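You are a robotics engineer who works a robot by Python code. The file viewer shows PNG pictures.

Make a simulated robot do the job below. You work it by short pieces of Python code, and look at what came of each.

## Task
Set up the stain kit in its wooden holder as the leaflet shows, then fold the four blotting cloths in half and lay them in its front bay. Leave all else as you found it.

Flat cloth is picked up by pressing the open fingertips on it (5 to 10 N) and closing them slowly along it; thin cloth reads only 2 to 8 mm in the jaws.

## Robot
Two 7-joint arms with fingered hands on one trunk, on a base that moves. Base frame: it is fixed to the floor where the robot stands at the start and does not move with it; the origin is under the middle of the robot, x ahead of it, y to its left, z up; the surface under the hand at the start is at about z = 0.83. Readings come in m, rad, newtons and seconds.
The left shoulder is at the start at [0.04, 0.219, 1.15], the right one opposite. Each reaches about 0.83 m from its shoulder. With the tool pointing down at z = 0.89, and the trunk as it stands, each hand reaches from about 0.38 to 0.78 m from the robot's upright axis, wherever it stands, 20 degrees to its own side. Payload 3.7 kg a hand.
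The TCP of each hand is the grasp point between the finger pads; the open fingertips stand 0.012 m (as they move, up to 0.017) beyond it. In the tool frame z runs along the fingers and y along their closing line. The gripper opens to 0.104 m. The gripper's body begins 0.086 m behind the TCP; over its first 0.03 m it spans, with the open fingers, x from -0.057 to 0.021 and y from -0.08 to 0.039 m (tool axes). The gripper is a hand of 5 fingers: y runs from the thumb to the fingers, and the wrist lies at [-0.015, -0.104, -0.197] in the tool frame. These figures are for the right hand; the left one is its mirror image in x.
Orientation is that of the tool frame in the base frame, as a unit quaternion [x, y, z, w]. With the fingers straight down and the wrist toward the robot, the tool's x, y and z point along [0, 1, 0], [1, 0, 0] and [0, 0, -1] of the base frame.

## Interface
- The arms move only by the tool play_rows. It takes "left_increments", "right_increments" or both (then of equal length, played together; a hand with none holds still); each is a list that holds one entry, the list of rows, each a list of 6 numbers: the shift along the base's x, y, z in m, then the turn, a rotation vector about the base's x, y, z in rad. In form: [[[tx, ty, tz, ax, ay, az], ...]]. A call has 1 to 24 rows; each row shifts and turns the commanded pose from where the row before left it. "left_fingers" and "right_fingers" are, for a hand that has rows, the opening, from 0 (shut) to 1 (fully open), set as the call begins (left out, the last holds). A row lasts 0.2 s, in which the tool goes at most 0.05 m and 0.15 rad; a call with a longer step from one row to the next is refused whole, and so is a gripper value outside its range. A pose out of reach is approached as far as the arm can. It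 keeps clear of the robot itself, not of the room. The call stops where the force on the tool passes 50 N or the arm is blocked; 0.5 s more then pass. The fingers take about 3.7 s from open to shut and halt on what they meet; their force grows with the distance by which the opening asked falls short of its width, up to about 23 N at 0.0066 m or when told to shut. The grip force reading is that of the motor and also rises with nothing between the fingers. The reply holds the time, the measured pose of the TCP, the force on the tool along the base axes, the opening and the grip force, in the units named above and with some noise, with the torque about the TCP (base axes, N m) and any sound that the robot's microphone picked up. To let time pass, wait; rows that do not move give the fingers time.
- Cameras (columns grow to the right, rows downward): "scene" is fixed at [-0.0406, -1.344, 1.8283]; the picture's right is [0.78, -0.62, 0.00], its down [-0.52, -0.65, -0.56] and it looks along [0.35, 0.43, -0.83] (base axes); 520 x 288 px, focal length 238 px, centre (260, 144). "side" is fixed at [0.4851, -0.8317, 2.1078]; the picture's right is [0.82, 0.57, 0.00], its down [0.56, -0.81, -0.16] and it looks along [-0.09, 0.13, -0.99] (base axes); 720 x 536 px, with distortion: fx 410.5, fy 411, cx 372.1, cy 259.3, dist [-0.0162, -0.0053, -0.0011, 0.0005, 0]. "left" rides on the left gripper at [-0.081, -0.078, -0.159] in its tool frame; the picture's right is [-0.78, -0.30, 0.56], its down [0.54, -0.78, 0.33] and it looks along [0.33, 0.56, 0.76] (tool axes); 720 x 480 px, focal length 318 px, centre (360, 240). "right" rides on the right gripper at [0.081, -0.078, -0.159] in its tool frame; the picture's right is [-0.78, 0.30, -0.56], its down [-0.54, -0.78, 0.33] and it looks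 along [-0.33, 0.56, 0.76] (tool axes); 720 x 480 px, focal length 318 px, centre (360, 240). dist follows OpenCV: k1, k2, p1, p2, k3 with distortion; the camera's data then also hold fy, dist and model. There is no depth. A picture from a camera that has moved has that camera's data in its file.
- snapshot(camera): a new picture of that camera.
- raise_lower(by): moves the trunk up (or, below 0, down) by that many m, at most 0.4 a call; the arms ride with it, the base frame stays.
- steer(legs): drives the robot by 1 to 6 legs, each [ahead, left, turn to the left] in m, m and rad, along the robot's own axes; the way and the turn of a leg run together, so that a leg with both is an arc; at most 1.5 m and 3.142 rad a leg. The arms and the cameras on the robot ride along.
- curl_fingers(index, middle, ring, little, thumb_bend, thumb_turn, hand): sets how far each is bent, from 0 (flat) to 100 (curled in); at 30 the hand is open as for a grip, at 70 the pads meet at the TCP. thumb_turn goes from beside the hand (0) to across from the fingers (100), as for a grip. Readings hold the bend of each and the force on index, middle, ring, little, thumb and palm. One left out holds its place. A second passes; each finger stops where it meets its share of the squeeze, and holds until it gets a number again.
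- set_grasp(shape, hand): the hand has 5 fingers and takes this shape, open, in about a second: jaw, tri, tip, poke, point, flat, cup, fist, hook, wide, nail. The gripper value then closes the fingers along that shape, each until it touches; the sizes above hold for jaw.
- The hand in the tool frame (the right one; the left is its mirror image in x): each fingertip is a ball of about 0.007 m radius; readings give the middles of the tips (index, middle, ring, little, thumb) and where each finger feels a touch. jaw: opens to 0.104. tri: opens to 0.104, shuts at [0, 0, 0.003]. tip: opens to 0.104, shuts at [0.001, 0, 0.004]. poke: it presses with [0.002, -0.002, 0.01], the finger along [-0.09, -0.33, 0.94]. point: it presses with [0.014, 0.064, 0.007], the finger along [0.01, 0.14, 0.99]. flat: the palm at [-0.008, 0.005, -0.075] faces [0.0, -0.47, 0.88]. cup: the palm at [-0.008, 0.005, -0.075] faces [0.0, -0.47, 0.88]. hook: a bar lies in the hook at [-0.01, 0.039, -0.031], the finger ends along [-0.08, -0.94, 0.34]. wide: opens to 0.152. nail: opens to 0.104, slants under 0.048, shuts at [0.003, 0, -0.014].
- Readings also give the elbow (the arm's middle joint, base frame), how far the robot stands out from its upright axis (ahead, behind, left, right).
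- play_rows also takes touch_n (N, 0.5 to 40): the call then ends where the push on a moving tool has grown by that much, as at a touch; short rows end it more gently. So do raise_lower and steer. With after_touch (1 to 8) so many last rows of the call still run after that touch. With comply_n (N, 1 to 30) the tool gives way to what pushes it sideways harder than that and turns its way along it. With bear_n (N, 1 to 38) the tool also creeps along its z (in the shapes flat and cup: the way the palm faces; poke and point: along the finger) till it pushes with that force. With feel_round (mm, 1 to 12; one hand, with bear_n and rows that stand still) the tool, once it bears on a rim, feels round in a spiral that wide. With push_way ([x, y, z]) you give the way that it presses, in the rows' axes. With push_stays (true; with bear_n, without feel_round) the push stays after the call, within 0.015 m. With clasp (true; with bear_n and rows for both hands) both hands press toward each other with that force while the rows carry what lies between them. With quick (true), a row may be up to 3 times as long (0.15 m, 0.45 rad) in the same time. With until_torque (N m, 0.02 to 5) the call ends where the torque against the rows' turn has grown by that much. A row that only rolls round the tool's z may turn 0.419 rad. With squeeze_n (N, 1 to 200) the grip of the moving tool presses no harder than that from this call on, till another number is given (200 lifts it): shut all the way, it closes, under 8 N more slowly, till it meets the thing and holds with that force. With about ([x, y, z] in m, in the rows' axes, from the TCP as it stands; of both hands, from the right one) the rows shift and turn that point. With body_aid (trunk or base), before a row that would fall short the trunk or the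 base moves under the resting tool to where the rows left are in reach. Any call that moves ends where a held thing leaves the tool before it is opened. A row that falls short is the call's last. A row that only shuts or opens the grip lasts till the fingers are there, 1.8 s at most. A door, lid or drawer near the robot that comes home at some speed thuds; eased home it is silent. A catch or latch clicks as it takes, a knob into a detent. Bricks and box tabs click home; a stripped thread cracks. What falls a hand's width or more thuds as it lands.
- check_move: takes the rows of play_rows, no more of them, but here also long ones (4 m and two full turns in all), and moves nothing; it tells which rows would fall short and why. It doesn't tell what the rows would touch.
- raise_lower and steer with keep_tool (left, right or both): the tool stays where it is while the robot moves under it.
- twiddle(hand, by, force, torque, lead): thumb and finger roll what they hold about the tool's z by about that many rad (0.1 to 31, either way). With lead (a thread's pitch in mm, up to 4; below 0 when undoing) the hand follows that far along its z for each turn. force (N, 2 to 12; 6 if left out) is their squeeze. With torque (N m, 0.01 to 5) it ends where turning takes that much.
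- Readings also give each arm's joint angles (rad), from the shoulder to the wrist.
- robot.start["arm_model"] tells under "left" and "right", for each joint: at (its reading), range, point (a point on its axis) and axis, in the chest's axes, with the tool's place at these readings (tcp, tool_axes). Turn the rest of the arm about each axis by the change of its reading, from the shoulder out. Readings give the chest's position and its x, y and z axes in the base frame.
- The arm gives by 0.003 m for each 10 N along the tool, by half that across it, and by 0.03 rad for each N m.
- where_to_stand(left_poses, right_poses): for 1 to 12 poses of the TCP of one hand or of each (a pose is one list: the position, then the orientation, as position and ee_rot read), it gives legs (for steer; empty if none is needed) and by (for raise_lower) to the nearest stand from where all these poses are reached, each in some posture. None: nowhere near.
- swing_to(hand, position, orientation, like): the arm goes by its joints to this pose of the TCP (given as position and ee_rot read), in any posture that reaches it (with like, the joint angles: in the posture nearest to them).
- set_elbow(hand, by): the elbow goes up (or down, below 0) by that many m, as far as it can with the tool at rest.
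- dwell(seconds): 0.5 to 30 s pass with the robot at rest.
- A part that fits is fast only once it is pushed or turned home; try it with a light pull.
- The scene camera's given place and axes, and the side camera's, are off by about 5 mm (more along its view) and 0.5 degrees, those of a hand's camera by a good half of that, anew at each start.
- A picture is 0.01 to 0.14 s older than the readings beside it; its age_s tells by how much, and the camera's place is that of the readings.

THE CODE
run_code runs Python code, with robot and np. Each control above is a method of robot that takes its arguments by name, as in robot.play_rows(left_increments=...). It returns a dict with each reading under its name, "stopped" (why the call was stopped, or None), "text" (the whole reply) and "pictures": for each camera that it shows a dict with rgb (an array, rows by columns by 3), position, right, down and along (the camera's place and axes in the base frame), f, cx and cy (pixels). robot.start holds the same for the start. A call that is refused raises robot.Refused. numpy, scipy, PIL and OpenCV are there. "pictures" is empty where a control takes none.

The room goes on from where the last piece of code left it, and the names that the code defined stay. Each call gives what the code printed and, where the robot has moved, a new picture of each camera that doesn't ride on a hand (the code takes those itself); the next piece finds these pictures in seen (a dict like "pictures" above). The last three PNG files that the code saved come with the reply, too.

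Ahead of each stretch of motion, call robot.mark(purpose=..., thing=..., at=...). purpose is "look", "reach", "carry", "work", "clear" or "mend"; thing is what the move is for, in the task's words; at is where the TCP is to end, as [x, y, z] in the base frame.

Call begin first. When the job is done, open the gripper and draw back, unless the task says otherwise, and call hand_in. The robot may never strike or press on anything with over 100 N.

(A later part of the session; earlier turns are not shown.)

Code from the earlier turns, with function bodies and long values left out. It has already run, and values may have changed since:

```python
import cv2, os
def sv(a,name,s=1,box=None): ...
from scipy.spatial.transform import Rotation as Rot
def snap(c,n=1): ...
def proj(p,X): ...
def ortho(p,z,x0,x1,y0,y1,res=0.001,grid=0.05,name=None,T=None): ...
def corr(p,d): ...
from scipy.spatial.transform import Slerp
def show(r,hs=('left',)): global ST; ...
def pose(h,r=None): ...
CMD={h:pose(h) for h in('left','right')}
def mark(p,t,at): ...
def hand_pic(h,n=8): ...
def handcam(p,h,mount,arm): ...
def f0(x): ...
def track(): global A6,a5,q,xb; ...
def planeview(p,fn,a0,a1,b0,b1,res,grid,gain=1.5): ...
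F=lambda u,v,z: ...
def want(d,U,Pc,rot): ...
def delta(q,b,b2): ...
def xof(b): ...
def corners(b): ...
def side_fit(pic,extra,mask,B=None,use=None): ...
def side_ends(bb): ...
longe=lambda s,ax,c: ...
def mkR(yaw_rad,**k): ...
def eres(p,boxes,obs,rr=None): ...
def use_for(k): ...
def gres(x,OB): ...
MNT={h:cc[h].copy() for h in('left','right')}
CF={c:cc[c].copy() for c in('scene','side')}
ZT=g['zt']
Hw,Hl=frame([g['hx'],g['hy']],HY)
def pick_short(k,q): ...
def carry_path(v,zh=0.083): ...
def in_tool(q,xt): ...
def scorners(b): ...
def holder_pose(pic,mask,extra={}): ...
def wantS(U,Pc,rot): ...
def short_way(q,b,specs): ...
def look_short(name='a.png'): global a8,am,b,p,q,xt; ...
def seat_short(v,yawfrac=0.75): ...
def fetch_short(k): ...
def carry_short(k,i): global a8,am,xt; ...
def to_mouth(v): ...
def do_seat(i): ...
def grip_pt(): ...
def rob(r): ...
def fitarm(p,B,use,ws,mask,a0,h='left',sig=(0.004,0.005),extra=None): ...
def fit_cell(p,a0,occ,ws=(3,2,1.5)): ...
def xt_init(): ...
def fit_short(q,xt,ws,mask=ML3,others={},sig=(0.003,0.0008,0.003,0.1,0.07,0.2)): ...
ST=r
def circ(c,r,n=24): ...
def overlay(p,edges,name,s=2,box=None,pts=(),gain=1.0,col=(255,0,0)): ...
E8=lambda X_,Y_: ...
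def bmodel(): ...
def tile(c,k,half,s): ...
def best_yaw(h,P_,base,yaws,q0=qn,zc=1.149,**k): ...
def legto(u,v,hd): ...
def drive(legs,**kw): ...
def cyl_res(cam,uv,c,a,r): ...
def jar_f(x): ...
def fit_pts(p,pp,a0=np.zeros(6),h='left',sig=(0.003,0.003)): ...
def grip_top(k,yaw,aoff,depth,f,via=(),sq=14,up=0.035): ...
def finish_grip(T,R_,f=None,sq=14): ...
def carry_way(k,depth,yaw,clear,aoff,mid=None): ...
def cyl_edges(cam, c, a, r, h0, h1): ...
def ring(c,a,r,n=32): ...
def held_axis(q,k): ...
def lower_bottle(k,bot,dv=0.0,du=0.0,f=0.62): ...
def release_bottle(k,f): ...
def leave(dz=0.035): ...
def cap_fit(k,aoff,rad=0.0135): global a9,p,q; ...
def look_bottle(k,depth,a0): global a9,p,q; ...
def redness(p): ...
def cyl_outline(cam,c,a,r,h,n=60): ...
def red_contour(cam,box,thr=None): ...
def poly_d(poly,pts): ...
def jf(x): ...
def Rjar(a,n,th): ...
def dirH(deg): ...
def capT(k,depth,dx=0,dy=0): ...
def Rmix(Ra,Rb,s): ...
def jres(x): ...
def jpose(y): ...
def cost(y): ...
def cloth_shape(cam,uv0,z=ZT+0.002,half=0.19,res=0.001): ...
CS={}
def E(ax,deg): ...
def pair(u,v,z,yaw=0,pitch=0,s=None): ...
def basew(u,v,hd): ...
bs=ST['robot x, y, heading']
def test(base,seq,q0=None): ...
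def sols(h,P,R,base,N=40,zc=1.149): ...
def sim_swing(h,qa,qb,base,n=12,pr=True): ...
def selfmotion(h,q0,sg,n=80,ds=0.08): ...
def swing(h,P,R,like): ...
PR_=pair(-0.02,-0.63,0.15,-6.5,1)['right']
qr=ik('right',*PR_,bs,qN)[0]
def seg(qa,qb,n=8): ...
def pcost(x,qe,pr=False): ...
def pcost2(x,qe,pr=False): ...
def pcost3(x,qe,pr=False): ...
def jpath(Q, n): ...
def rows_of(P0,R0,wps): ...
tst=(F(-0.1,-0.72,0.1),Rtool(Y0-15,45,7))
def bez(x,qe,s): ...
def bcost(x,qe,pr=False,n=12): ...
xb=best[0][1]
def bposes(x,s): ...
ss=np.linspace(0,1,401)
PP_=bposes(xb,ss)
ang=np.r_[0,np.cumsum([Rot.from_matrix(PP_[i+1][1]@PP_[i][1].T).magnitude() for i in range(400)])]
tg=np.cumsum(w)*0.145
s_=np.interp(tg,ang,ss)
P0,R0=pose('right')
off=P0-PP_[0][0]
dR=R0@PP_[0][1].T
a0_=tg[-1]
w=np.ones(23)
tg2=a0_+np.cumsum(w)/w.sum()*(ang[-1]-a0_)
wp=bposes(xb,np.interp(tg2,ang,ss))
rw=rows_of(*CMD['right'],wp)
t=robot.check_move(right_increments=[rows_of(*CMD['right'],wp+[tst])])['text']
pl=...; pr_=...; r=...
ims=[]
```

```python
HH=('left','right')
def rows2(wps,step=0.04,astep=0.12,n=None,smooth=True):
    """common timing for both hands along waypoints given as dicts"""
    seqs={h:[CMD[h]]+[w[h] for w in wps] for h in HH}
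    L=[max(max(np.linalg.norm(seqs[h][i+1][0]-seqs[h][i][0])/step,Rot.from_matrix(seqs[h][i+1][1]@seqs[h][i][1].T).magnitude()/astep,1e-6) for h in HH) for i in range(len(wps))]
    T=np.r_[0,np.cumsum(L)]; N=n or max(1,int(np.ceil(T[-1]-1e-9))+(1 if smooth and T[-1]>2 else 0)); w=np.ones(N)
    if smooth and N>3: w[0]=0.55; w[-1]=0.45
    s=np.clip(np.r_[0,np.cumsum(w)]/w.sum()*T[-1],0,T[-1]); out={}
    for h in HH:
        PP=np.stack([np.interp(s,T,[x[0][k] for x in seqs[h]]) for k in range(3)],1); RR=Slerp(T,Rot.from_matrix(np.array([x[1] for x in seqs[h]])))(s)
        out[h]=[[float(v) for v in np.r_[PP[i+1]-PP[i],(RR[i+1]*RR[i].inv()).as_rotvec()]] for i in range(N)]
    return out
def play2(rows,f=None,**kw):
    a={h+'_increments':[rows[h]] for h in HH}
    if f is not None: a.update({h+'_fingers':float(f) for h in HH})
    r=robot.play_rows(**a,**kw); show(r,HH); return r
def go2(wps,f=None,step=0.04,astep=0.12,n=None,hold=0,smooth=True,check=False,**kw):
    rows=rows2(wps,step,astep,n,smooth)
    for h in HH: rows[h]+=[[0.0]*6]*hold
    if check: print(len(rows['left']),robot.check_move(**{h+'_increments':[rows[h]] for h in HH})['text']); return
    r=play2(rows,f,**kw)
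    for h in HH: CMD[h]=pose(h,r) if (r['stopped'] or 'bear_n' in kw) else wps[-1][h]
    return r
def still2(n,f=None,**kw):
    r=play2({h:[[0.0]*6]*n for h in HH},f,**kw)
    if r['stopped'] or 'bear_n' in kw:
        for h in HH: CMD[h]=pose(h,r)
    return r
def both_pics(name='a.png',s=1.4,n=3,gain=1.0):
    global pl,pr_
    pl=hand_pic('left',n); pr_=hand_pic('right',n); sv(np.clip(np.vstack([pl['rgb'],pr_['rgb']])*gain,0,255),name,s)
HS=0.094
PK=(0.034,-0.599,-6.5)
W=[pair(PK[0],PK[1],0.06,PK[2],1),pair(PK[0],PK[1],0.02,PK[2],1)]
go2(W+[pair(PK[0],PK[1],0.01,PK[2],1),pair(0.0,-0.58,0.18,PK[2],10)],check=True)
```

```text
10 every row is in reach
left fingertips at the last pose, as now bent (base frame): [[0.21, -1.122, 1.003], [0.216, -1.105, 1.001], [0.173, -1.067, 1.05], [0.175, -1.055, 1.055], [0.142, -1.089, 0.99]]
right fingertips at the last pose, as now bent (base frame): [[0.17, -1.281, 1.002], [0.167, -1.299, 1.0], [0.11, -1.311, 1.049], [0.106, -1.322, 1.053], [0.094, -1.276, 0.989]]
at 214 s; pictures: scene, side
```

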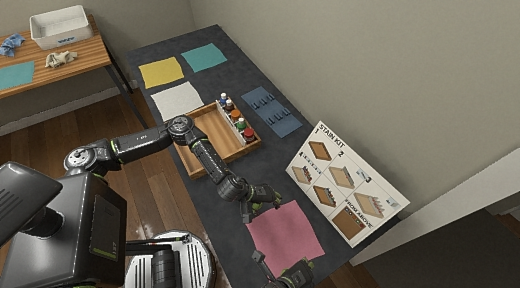

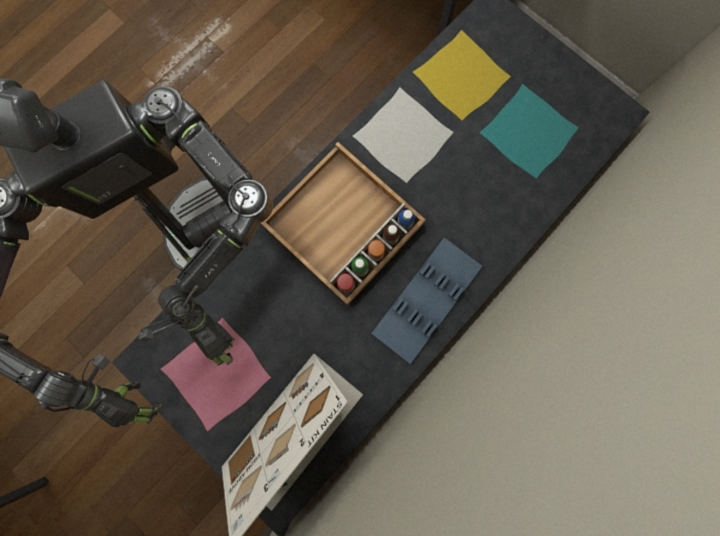

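```python
ROLL,TOE=5.0,4.0
W=[pair(PK[0],PK[1],0.06,PK[2],1.2),pair(PK[0],PK[1],0.019,PK[2],1.2)]
t=robot.check_move(**{h+'_increments':[rows2(W)[h]] for h in HH})['text']; print(t)
assert t.startswith('every')
r=go2(W,f=0.6,step=0.035)
r=still2(6,bear_n=7)
for h in HH: print(h,r[h+'_fingertips'],r[h+'_touch'])
both_pics()
```

```text
every row is in reach
left fingertips at the last pose, as now bent (base frame): [[0.241, -1.145, 0.836], [0.247, -1.128, 0.835], [0.211, -1.094, 0.891], [0.213, -1.083, 0.897], [0.172, -1.113, 0.835]]
right fingertips at the last pose, as now bent (base frame): [[0.202, -1.305, 0.835], [0.198, -1.322, 0.834], [0.149, -1.335, 0.89], [0.146, -1.346, 0.895], [0.124, -1.3, 0.834]]
t 215.2 stopped: None base [-0.3538, -0.8687, -0.404] chest z 1.1477
left [ 0.2095 -1.125   0.8387] H [ 0.045  -0.5057  0.8387] rpy [ -4.8  -1.  -18.6] F [-0.2, 0.2, 0.1] T [-0.02, 0.0, -0.01] w 0.0629 gf 0.0 ff [0.1, 0.1, 0.0, 0.0, 0.0, 0.0] q [ 1.38  0.17 -1.65  1.22  0.78 -1.12  1.39]
right [ 0.1626 -1.306   0.8376] H [ 0.0238 -0.6914  0.8376] rpy [  5.1  -0.8 -10.4] F [0.2, -0.3, -0.3] T [0.07, 0.01, 0.03] w 0.0622 gf 0.2 ff [0.1, 0.0, 0.1, 0.0, 0.1, 0.1] q [ 1.26  0.65 -1.42  1.24  1.14 -0.81  0.48]
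  | left joints allow a turn about the tool's z of: [1.571, -1.047] | right joints allow a turn about the tool's z of: [1.745, -1.047]
t 216.7 stopped: None base [-0.3538, -0.8687, -0.404] chest z 1.1479
left [ 0.2095 -1.1262  0.8308] H [ 0.0452 -0.5068  0.8308] rpy [ -4.8  -1.2 -18.5] F [-0.1, 1.3, 5.5] T [-0.04, -0.03, -0.02] w 0.0607 gf 0.1 ff [0.0, 0.1, 0.1, 0.1, 0.0, 0.1] q [ 1.36  0.16 -1.65  1.2   0.77 -1.1   1.38]
right [ 0.1635 -1.3057  0.8334] H [ 0.0246 -0.691   0.8334] rpy [  5.1  -1.1 -10.4] F [-0.2, -1.6, 6.4] T [0.04, 0.0, 0.02] w 0.0625 gf 0.1 ff [0.1, 0.0, 0.0, 0.0, 0.1, 0.0] q [ 1.25  0.64 -1.42  1.23  1.14 -0.8   0.47]
  | left joints allow a turn about the tool's z of: [1.571, -1.047] | right joints allow a turn about the tool's z of: [1.745, -1.047]
Traceback (most recent call last):
  File "code110", line 7, in <module>
    for h in HH: print(h,r[h+'_fingertips'],r[h+'_touch'])
                                            ~^^^^^^^^^^^^
KeyError: 'left_touch'
at 217 s; pictures: scene, side
```

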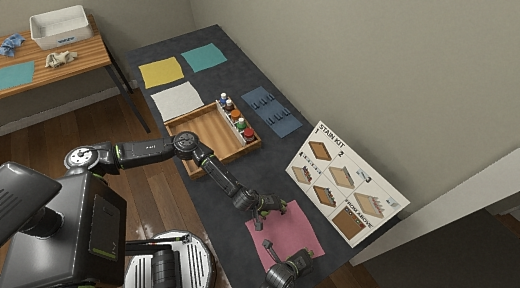

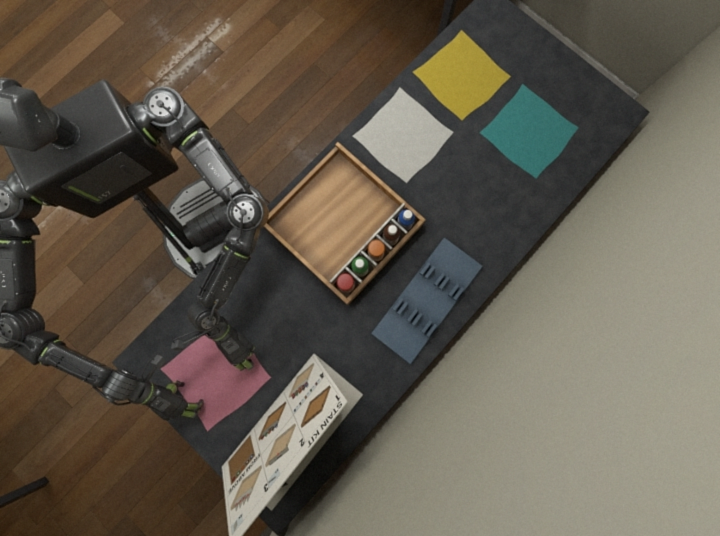

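```python
print(ST['text'])
both_pics()
```

```text
time: 216.7
left_position: [0.2095, -1.1262, 0.8308]
left_ee_rot: [0.811, 0.583, -0.028, 0.033]
left_wrist_force: [-0.1, 1.3, 5.5]
left_mean force: [0.15, 0.53, 3.11]
left_wrist_torque: [-0.04, -0.03, -0.02]
left_grip_width: 0.0607
left_grip_force: 0.1
left_shape: tri
left_bend: [46.0, 47.0, 95.0, 96.0, 48.0, 100.0]
left_finger forces: [0.0, 0.1, 0.1, 0.1, 0.0, 0.1]
left_fingertips: [[-0.0091, 0.0382, 0.0038], [0.0089, 0.0381, 0.0037], [0.0251, -0.0068, -0.0549], [0.0359, -0.0085, -0.0614], [0.0, -0.0404, 0.0024]]
left_joint angles: [1.358, 0.161, -1.649, 1.199, 0.77, -1.101, 1.384]
left_elbow: [0.0659, -0.7759, 1.0799]
right_position: [0.1635, -1.3057, 0.8334]
right_ee_rot: [0.767, 0.64, 0.04, -0.021]
right_wrist_force: [-0.2, -1.6, 6.4]
right_mean force: [0.17, -1.22, 4.29]
right_wrist_torque: [0.04, 0.0, 0.02]
right_grip_width: 0.0625
right_grip_force: 0.1
right_shape: tri
right_bend: [46.0, 46.0, 95.0, 96.0, 46.0, 100.0]
right_finger forces: [0.1, 0.0, 0.0, 0.0, 0.1, 0.0]
right_fingertips: [[0.0092, 0.0378, 0.0042], [-0.0085, 0.0378, 0.0024], [-0.0248, -0.0073, -0.0551], [-0.0357, -0.0083, -0.0607], [-0.0003, -0.0386, 0.0031]]
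right_joint angles: [1.253, 0.644, -1.417, 1.225, 1.14, -0.803, 0.473]
right_elbow: [-0.2391, -1.346, 1.068]
left joints allow a turn about the tool's z of: [1.571, -1.047]
right joints allow a turn about the tool's z of: [1.745, -1.047]
trunk travel left (down, up): [-0.386, 0.086]
robot x, y, heading: [-0.3538, -0.8687, -0.404]
stands out: [0.72, 0.35, 0.32, 0.46]
chest position: [-0.352, -0.8702, 1.1479]
chest axes: [[0.919, -0.3941, -0.0016], [0.3941, 0.919, 0.001], [0.0011, -0.0015, 1.0]]
at 217 s; pictures: a.png
```

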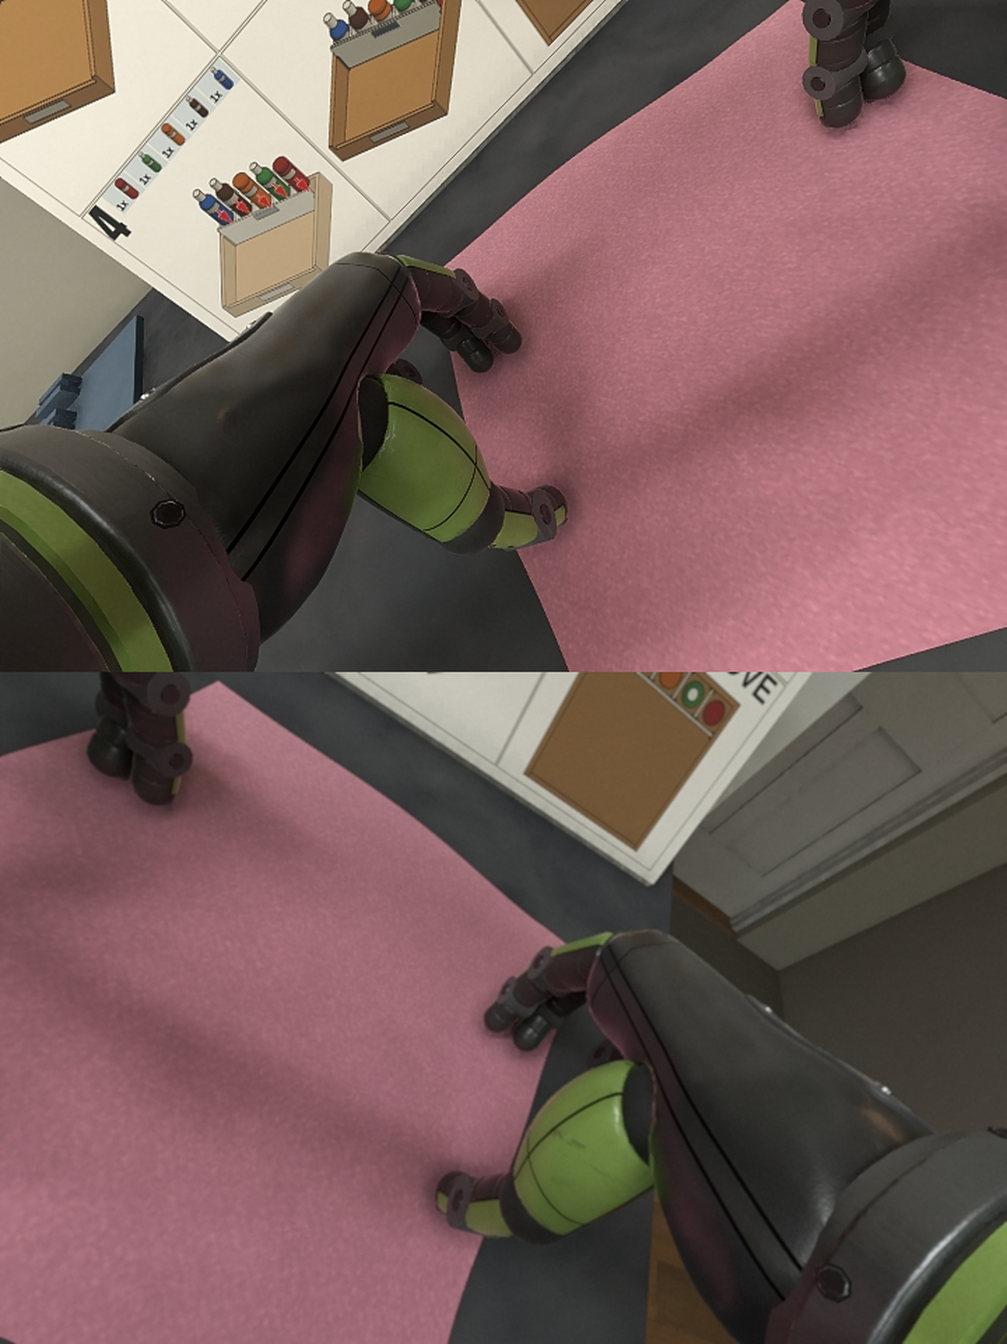

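```python
mark('work','pink blotting cloth',CMD['left'][0])
r=still2(14,f=0.0,bear_n=7,squeeze_n=12)
for h in HH: print(h,r[h+'_fingertips'],r.get(h+'_touch'))
both_pics()
```

```text
t 220.1 stopped: stopped in row 3 (right hand): the held thing left the tool; the commanded pose is now the measured one base [-0.3538, -0.8687, -0.404] chest z 1.1478
left [ 0.2091 -1.1264  0.8313] H [ 0.0448 -0.5071  0.8313] rpy [ -4.7  -0.7 -18.6] F [1.9, 0.5, 3.3] T [-0.07, -0.08, -0.05] w 0.0126 gf 0.1 ff [0.0, 2.8, 0.0, 0.0, 0.1, 0.0] q [ 1.36  0.16 -1.64  1.2   0.78 -1.11  1.37]
right [ 0.1654 -1.3051  0.8336] H [ 0.0264 -0.6901  0.8336] rpy [  5.1  -1.6 -10.2] F [-0.9, -0.7, 3.1] T [0.11, 0.03, 0.04] w 0.0144 gf 0.1 ff [0.0, 0.0, 0.0, 0.0, 0.1, 0.0] q [ 1.25  0.65 -1.41  1.23  1.13 -0.79  0.48]
  | left joints allow a turn about the tool's z of: [1.571, -1.047] | right joints allow a turn about the tool's z of: [1.745, -0.873] | stopped in row 3 (right hand): the held thing left the tool; the commanded pose is now the measured one
left [[-0.0086, -0.0014, 0.0028], [0.0091, 0.0143, 0.0043], [0.0251, -0.0068, -0.0549], [0.0365, -0.0081, -0.062], [-0.0004, -0.0251, 0.0028]] [None, [0.013, 0.0118, 0.012], None, None, None]
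right [[0.0079, -0.0028, 0.0024], [-0.0093, 0.0317, 0.0039], [-0.0248, -0.0073, -0.0551], [-0.036, -0.0092, -0.0622], [-0.0003, -0.015, 0.0025]] None
at 220 s; pictures: scene, side, a.png
```

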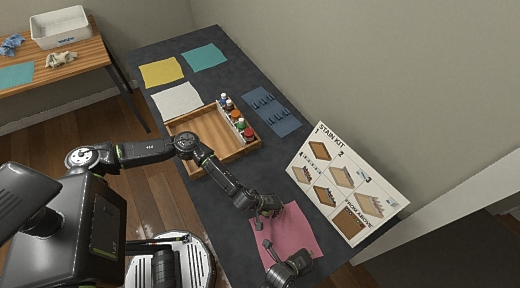

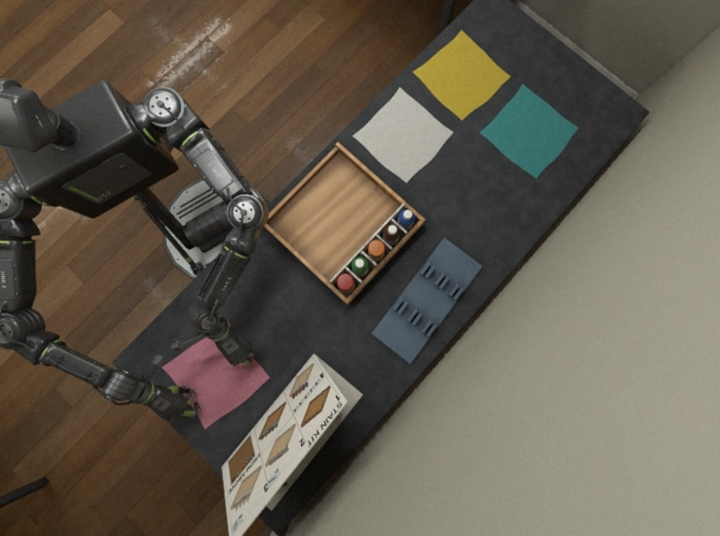

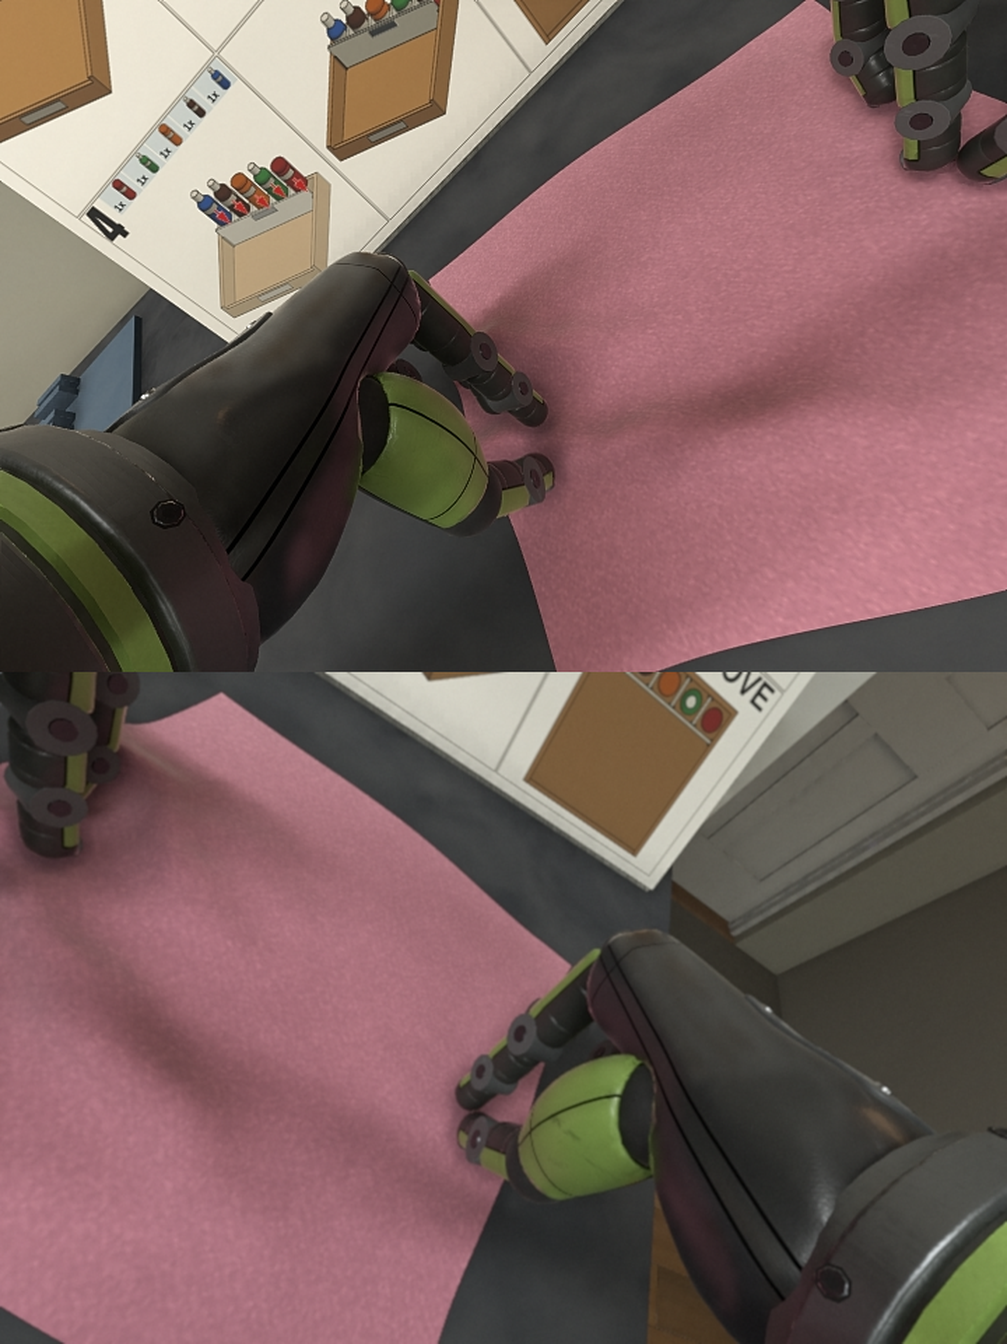

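```python
print(ST['text'])
ims=[]
for h,pc in(('left',pl),('right',pr_)):
    qq=handcam(pc,h,MNT[h],np.zeros(6))
    im=ortho(qq,ZT+0.002,-0.13,0.2,-0.77,-0.44,0.0005,0.05,T=Hw)
    ct=np.c_[(-0.44-CS['pink']['P'][:,1]+0.0035)/0.0005,(0.2-CS['pink']['P'][:,0])/0.0005].astype(np.int32)
    cv2.polylines(im,[ct],True,(0,255,0),1); ims.append(im)
sv(np.hstack(ims),'a.png',1.1)
ps=corr(snap('side',8),CF['side']); im=ortho(ps,ZT+0.002,-0.13,0.2,-0.77,-0.44,0.0005,0.05,T=Hw)
ct=np.c_[(-0.44-CS['pink']['P'][:,1])/0.0005,(0.2-CS['pink']['P'][:,0])/0.0005].astype(np.int32); cv2.polylines(im,[ct],True,(0,255,0),1); sv(im,'b.png',1.2)
sv(np.hstack([np.clip(pl['rgb'][180:420,270:510]*1.4,0,255),np.clip(pr_['rgb'][180:420,240:480]*1.5,0,255)]),'c.png',3)
```

```text
time: 220.1
left_position: [0.2091, -1.1264, 0.8313]
left_ee_rot: [0.812, 0.583, -0.03, 0.029]
left_wrist_force: [1.9, 0.5, 3.3]
left_mean force: [-3.98, 2.01, 6.73]
left_wrist_torque: [-0.07, -0.08, -0.05]
left_grip_width: 0.0126
left_grip_force: 0.1
left_shape: tri
left_bend: [71.0, 65.0, 95.0, 96.0, 58.0, 100.0]
left_finger forces: [0.0, 2.8, 0.0, 0.0, 0.1, 0.0]
left_fingertips: [[-0.0086, -0.0014, 0.0028], [0.0091, 0.0143, 0.0043], [0.0251, -0.0068, -0.0549], [0.0365, -0.0081, -0.062], [-0.0004, -0.0251, 0.0028]]
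left_touch: [-, [0.013, 0.0118, 0.012], -, -, -]
left_joint angles: [1.36, 0.159, -1.644, 1.197, 0.778, -1.107, 1.374]
left_elbow: [0.066, -0.7762, 1.0809]
right_position: [0.1654, -1.3051, 0.8336]
right_ee_rot: [0.766, 0.641, 0.043, -0.018]
right_wrist_force: [-0.9, -0.7, 3.1]
right_mean force: [2.9, -1.36, 4.46]
right_wrist_torque: [0.11, 0.03, 0.04]
right_grip_width: 0.0144
right_grip_force: 0.1
right_shape: tri
right_bend: [71.0, 51.0, 95.0, 96.0, 66.0, 100.0]
right_finger forces: [0.0, 0.0, 0.0, 0.0, 0.1, 0.0]
right_fingertips: [[0.0079, -0.0028, 0.0024], [-0.0093, 0.0317, 0.0039], [-0.0248, -0.0073, -0.0551], [-0.036, -0.0092, -0.0622], [-0.0003, -0.015, 0.0025]]
right_joint angles: [1.25, 0.646, -1.412, 1.229, 1.133, -0.794, 0.475]
right_elbow: [-0.24, -1.346, 1.068]
left joints allow a turn about the tool's z of: [1.571, -1.047]
right joints allow a turn about the tool's z of: [1.745, -0.873]
trunk travel left (down, up): [-0.385, 0.086]
robot x, y, heading: [-0.3538, -0.8687, -0.404]
stands out: [0.72, 0.35, 0.32, 0.46]
chest position: [-0.3511, -0.8706, 1.1478]
chest axes: [[0.919, -0.3942, -0.0025], [0.3942, 0.919, 0.001], [0.0019, -0.0019, 1.0]]
stopped in row 3 (right hand): the held thing left the tool; the commanded pose is now the measured one
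at 220 s; pictures: a.png, b.png, c.png
```

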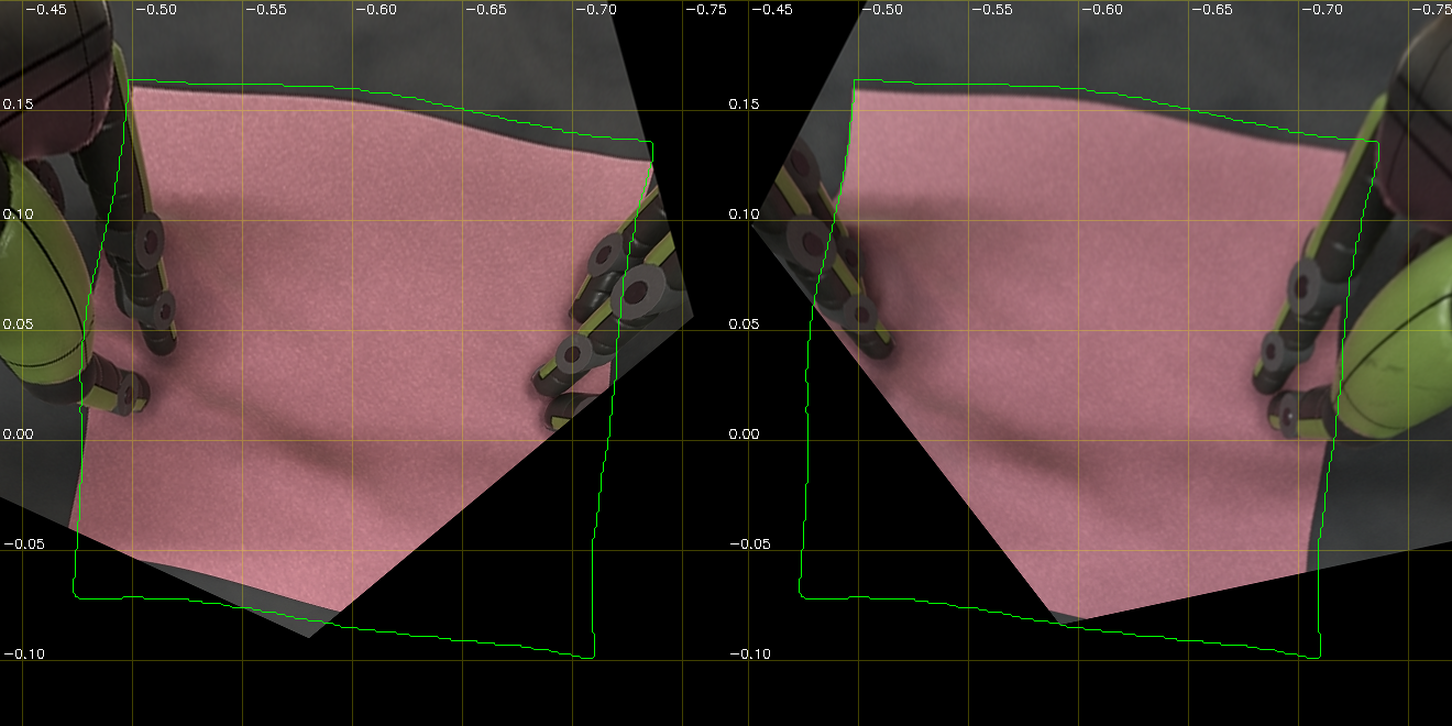

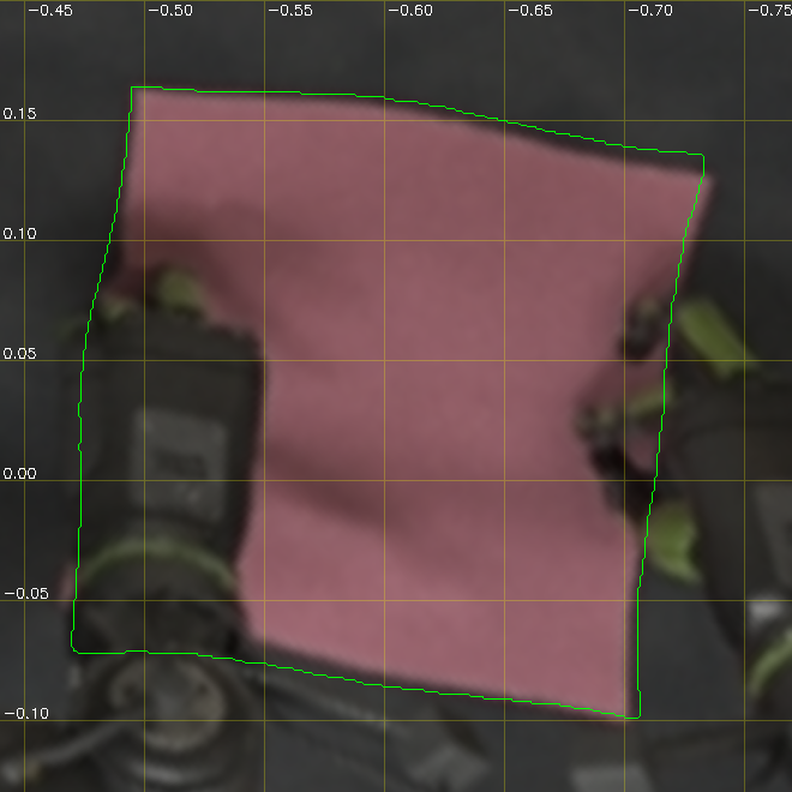

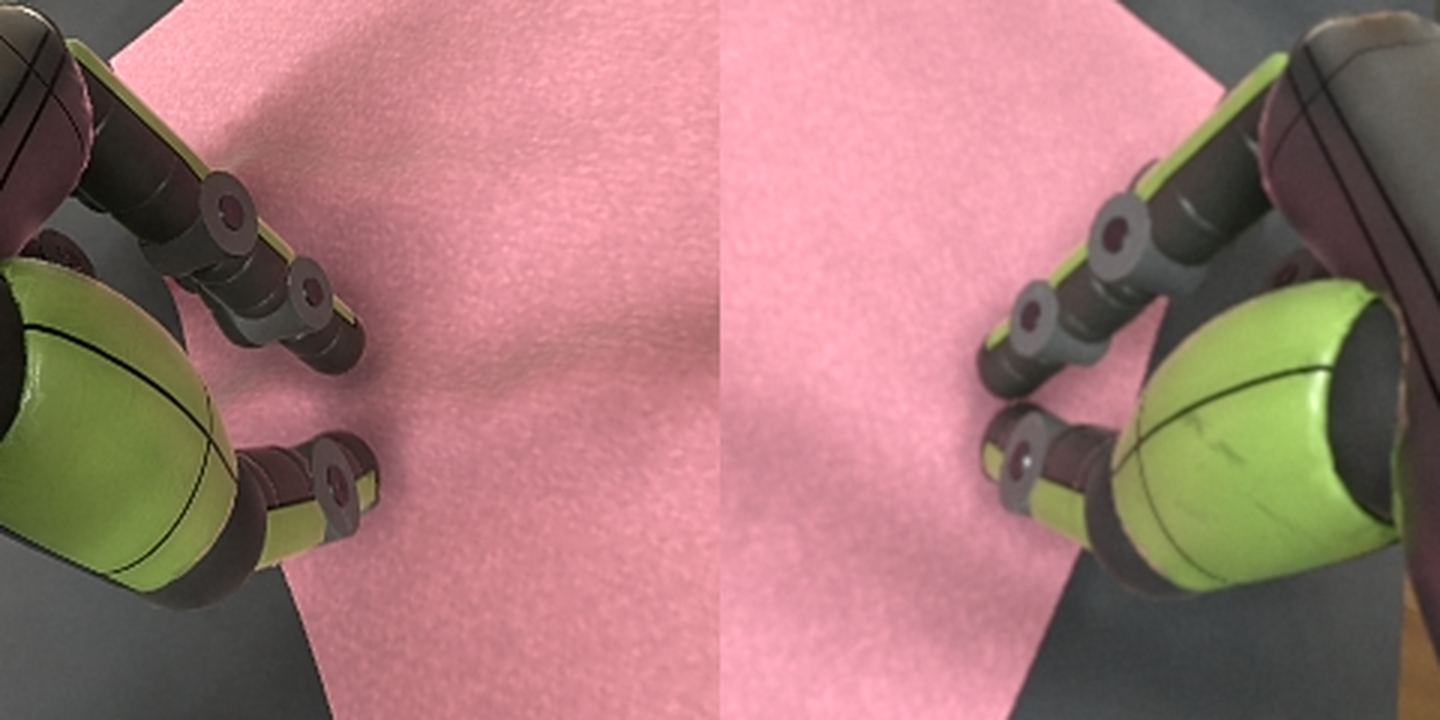

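```python
pl=hand_pic('left',10); pr_=hand_pic('right',10)
A=np.clip(pl['rgb'][0:200,500:720]*1.5,0,255); B=np.clip(pr_['rgb'][0:200,0:220]*1.7,0,255)
sv(np.hstack([B,A]),'a.png',3.4)
ql_=handcam(pl,'left',MNT['left'],np.zeros(6)); qr_=handcam(pr_,'right',MNT['right'],np.zeros(6))
for h,cam in(('left',qr_),('right',ql_)):
    P_,R_=pose(h)
    for t_ in ST[h+'_fingertips']:
        X=P_+R_@t_; print(h,(Hl(X)-[0,0,ZT]).round(4),proj(cam,X).round(0))
psn=corr(snap('scene',12),CF['scene']); sv(np.clip(psn['rgb']*1.3,0,255),'b.png',9,(225,180,345,288))
```

```text
left [ 0.0418 -0.5155  0.0095] [ 45. 120.]
left [ 0.0605 -0.5012  0.0067] [45. 86.]
left [ 0.0429 -0.4767  0.0642] [-140.  -77.]
left [ 0.0438 -0.4647  0.0703] [-207. -135.]
left [ 0.0201 -0.5031  0.0085] [-28. 134.]
right [ 0.024  -0.682   0.0121] [661. 109.]
right [ 0.0579 -0.7003  0.0101] [628.  62.]
right [ 0.0165 -0.7194  0.0664] [834. -86.]
right [ 0.014  -0.7311  0.0724] [ 900. -143.]
right [ 0.0115 -0.6896  0.011 ] [703. 111.]
at 220 s; pictures: a.png, b.png
```

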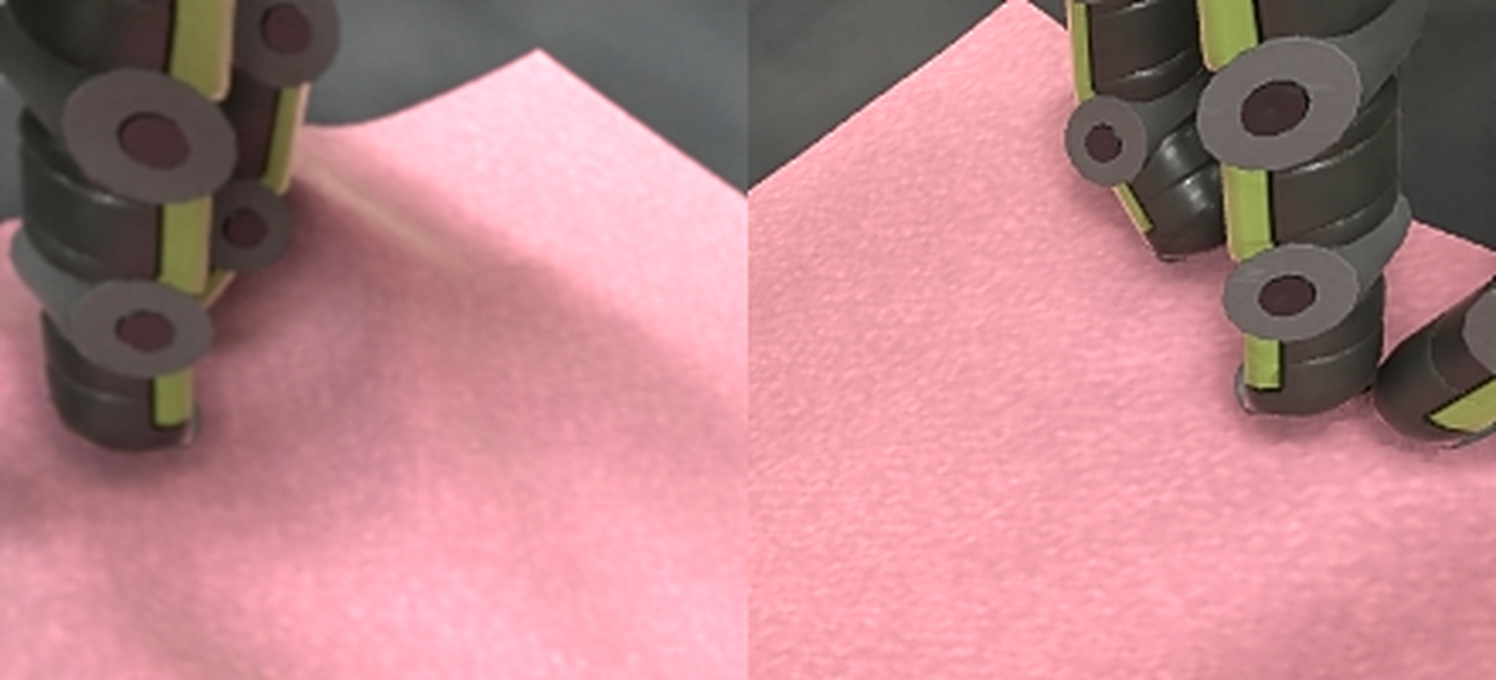

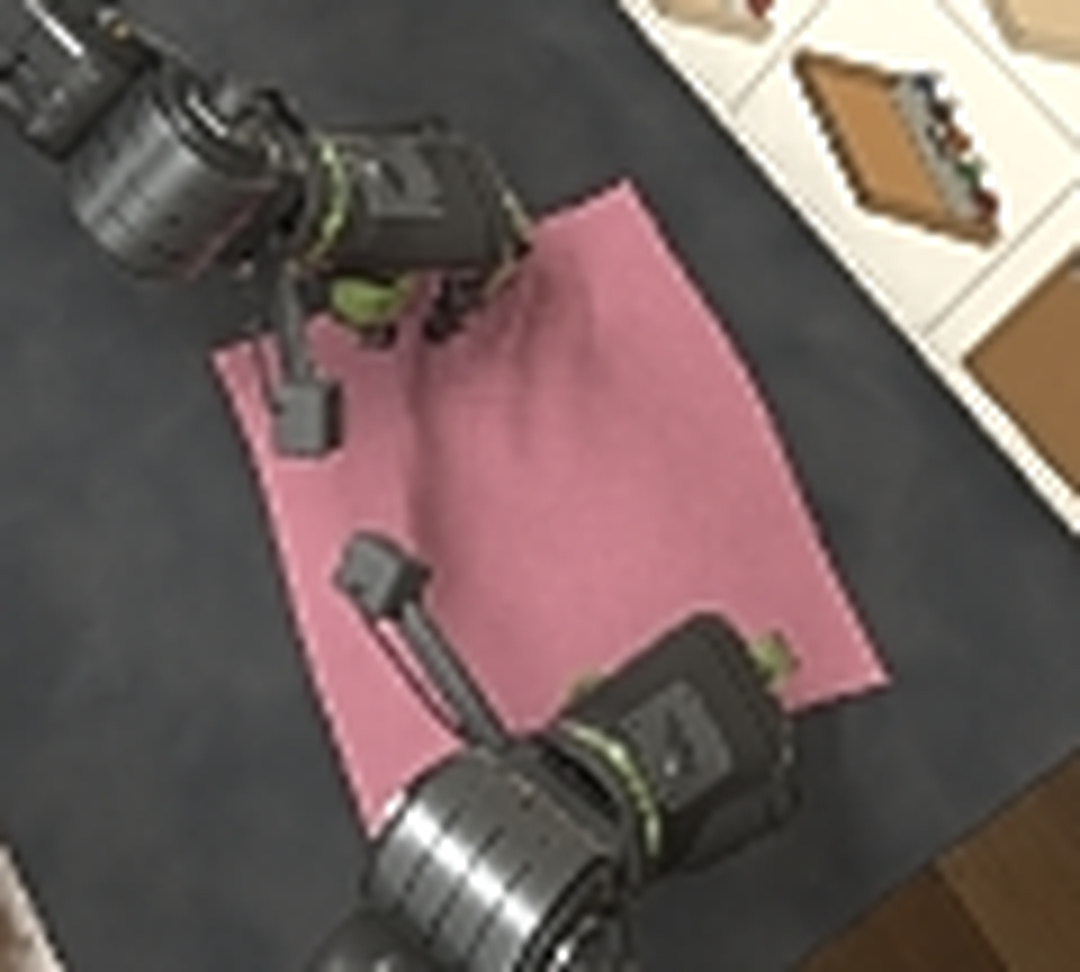

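```python
for h in HH: CMD[h]=pose(h)
mark('mend','pink blotting cloth',CMD['left'][0]+[0,0,0.02])
r=go2([{h:(CMD[h][0]+[0,0,0.022],CMD[h][1]) for h in HH}],step=0.012,squeeze_n=200)
for h in HH:
    r=robot.set_grasp(shape='tip',hand=h)
show(r,HH)
for h in HH: print(h,r[h+'_fingertips'])
def cloth_views(u0,u1,v0,v1,ref=None,dv=0.0,z=ZT+0.002,name='a.png',res=0.0006,n=4,gain=1.0):
    global pl,pr_,ps
    pl=hand_pic('left',n); pr_=hand_pic('right',n); ps=corr(snap('side',n),CF['side']); ims=[]
    for cam in(handcam(pl,'left',MNT['left'],np.zeros(6)),handcam(pr_,'right',MNT['right'],np.zeros(6)),ps):
        im=ortho(cam,z,u0,u1,v0,v1,res,0.05,T=Hw); im=np.clip(im*gain,0,255).astype(np.uint8)
        if ref is not None: cv2.polylines(im,[np.c_[(v1-ref[:,1]-(0 if cam is ps else dv))/res,(u1-ref[:,0])/res].astype(np.int32)],True,(0,255,0),1)
        ims.append(im)
    sv(np.hstack(ims),name)
cloth_views(-0.13,0.2,-0.77,-0.44,CS['pink']['P'],-0.0035); sv(np.vstack([pl['rgb'],pr_['rgb']]),'b.png',1.4)
```

```text
t 221.1 stopped: None base [-0.3538, -0.8687, -0.404] chest z 1.1478
left [ 0.2079 -1.1264  0.8517] H [ 0.0436 -0.5073  0.8517] rpy [ -4.8  -0.5 -18.7] F [0.2, 0.1, -0.2] T [-0.02, 0.01, -0.01] w 0.003 gf 0.1 ff [0.0, 0.0, 0.0, 0.0, 0.0, 0.0] q [ 1.39  0.17 -1.62  1.23  0.8  -1.14  1.36]
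right [ 0.1651 -1.3058  0.8548] H [ 0.0262 -0.6909  0.8548] rpy [  5.1  -1.6 -10.2] F [0.0, -0.3, -0.3] T [0.05, -0.01, 0.04] w 0.0011 gf 0.1 ff [0.0, 0.0, 0.0, 0.0, 0.0, 0.0] q [ 1.28  0.66 -1.4   1.26  1.14 -0.84  0.48]
  | left joints allow a turn about the tool's z of: [1.571, -1.047] | right joints allow a turn about the tool's z of: [1.745, -1.047]
t 222.9 stopped: None base [-0.3538, -0.8687, -0.404] chest z 1.1479
left [ 0.2082 -1.1266  0.8514] H [ 0.0439 -0.5074  0.8514] rpy [ -4.8  -0.5 -18.7] F [0.2, 0.1, 0.1] T [-0.01, 0.03, -0.02] w 0.0943 gf 0.1 ff [0.0, 0.0, 0.1, 0.0, 0.0, 0.0] q [ 1.39  0.17 -1.62  1.23  0.8  -1.14  1.36]
right [ 0.1654 -1.3056  0.8545] H [ 0.0265 -0.6906  0.8545] rpy [  5.1  -1.6 -10.2] F [0.2, -0.2, -0.3] T [0.05, 0.01, 0.02] w 0.0958 gf 0.0 ff [0.0, 0.0, 0.0, 0.1, 0.0, 0.1] q [ 1.28  0.66 -1.4   1.26  1.14 -0.84  0.48]
left [[-0.0005, 0.0552, 0.0028], [0.0084, -0.0024, -0.0468], [0.0251, -0.0071, -0.055], [0.0375, -0.0087, -0.0622], [0.0001, -0.0593, 0.0015]]
right [[0.0009, 0.0551, 0.0041], [-0.0096, -0.0043, -0.0444], [-0.0248, -0.0073, -0.0551], [-0.0364, -0.0079, -0.0621], [0.0, -0.0568, 0.0012]]
at 223 s; pictures: scene, side, a.png, b.png
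```

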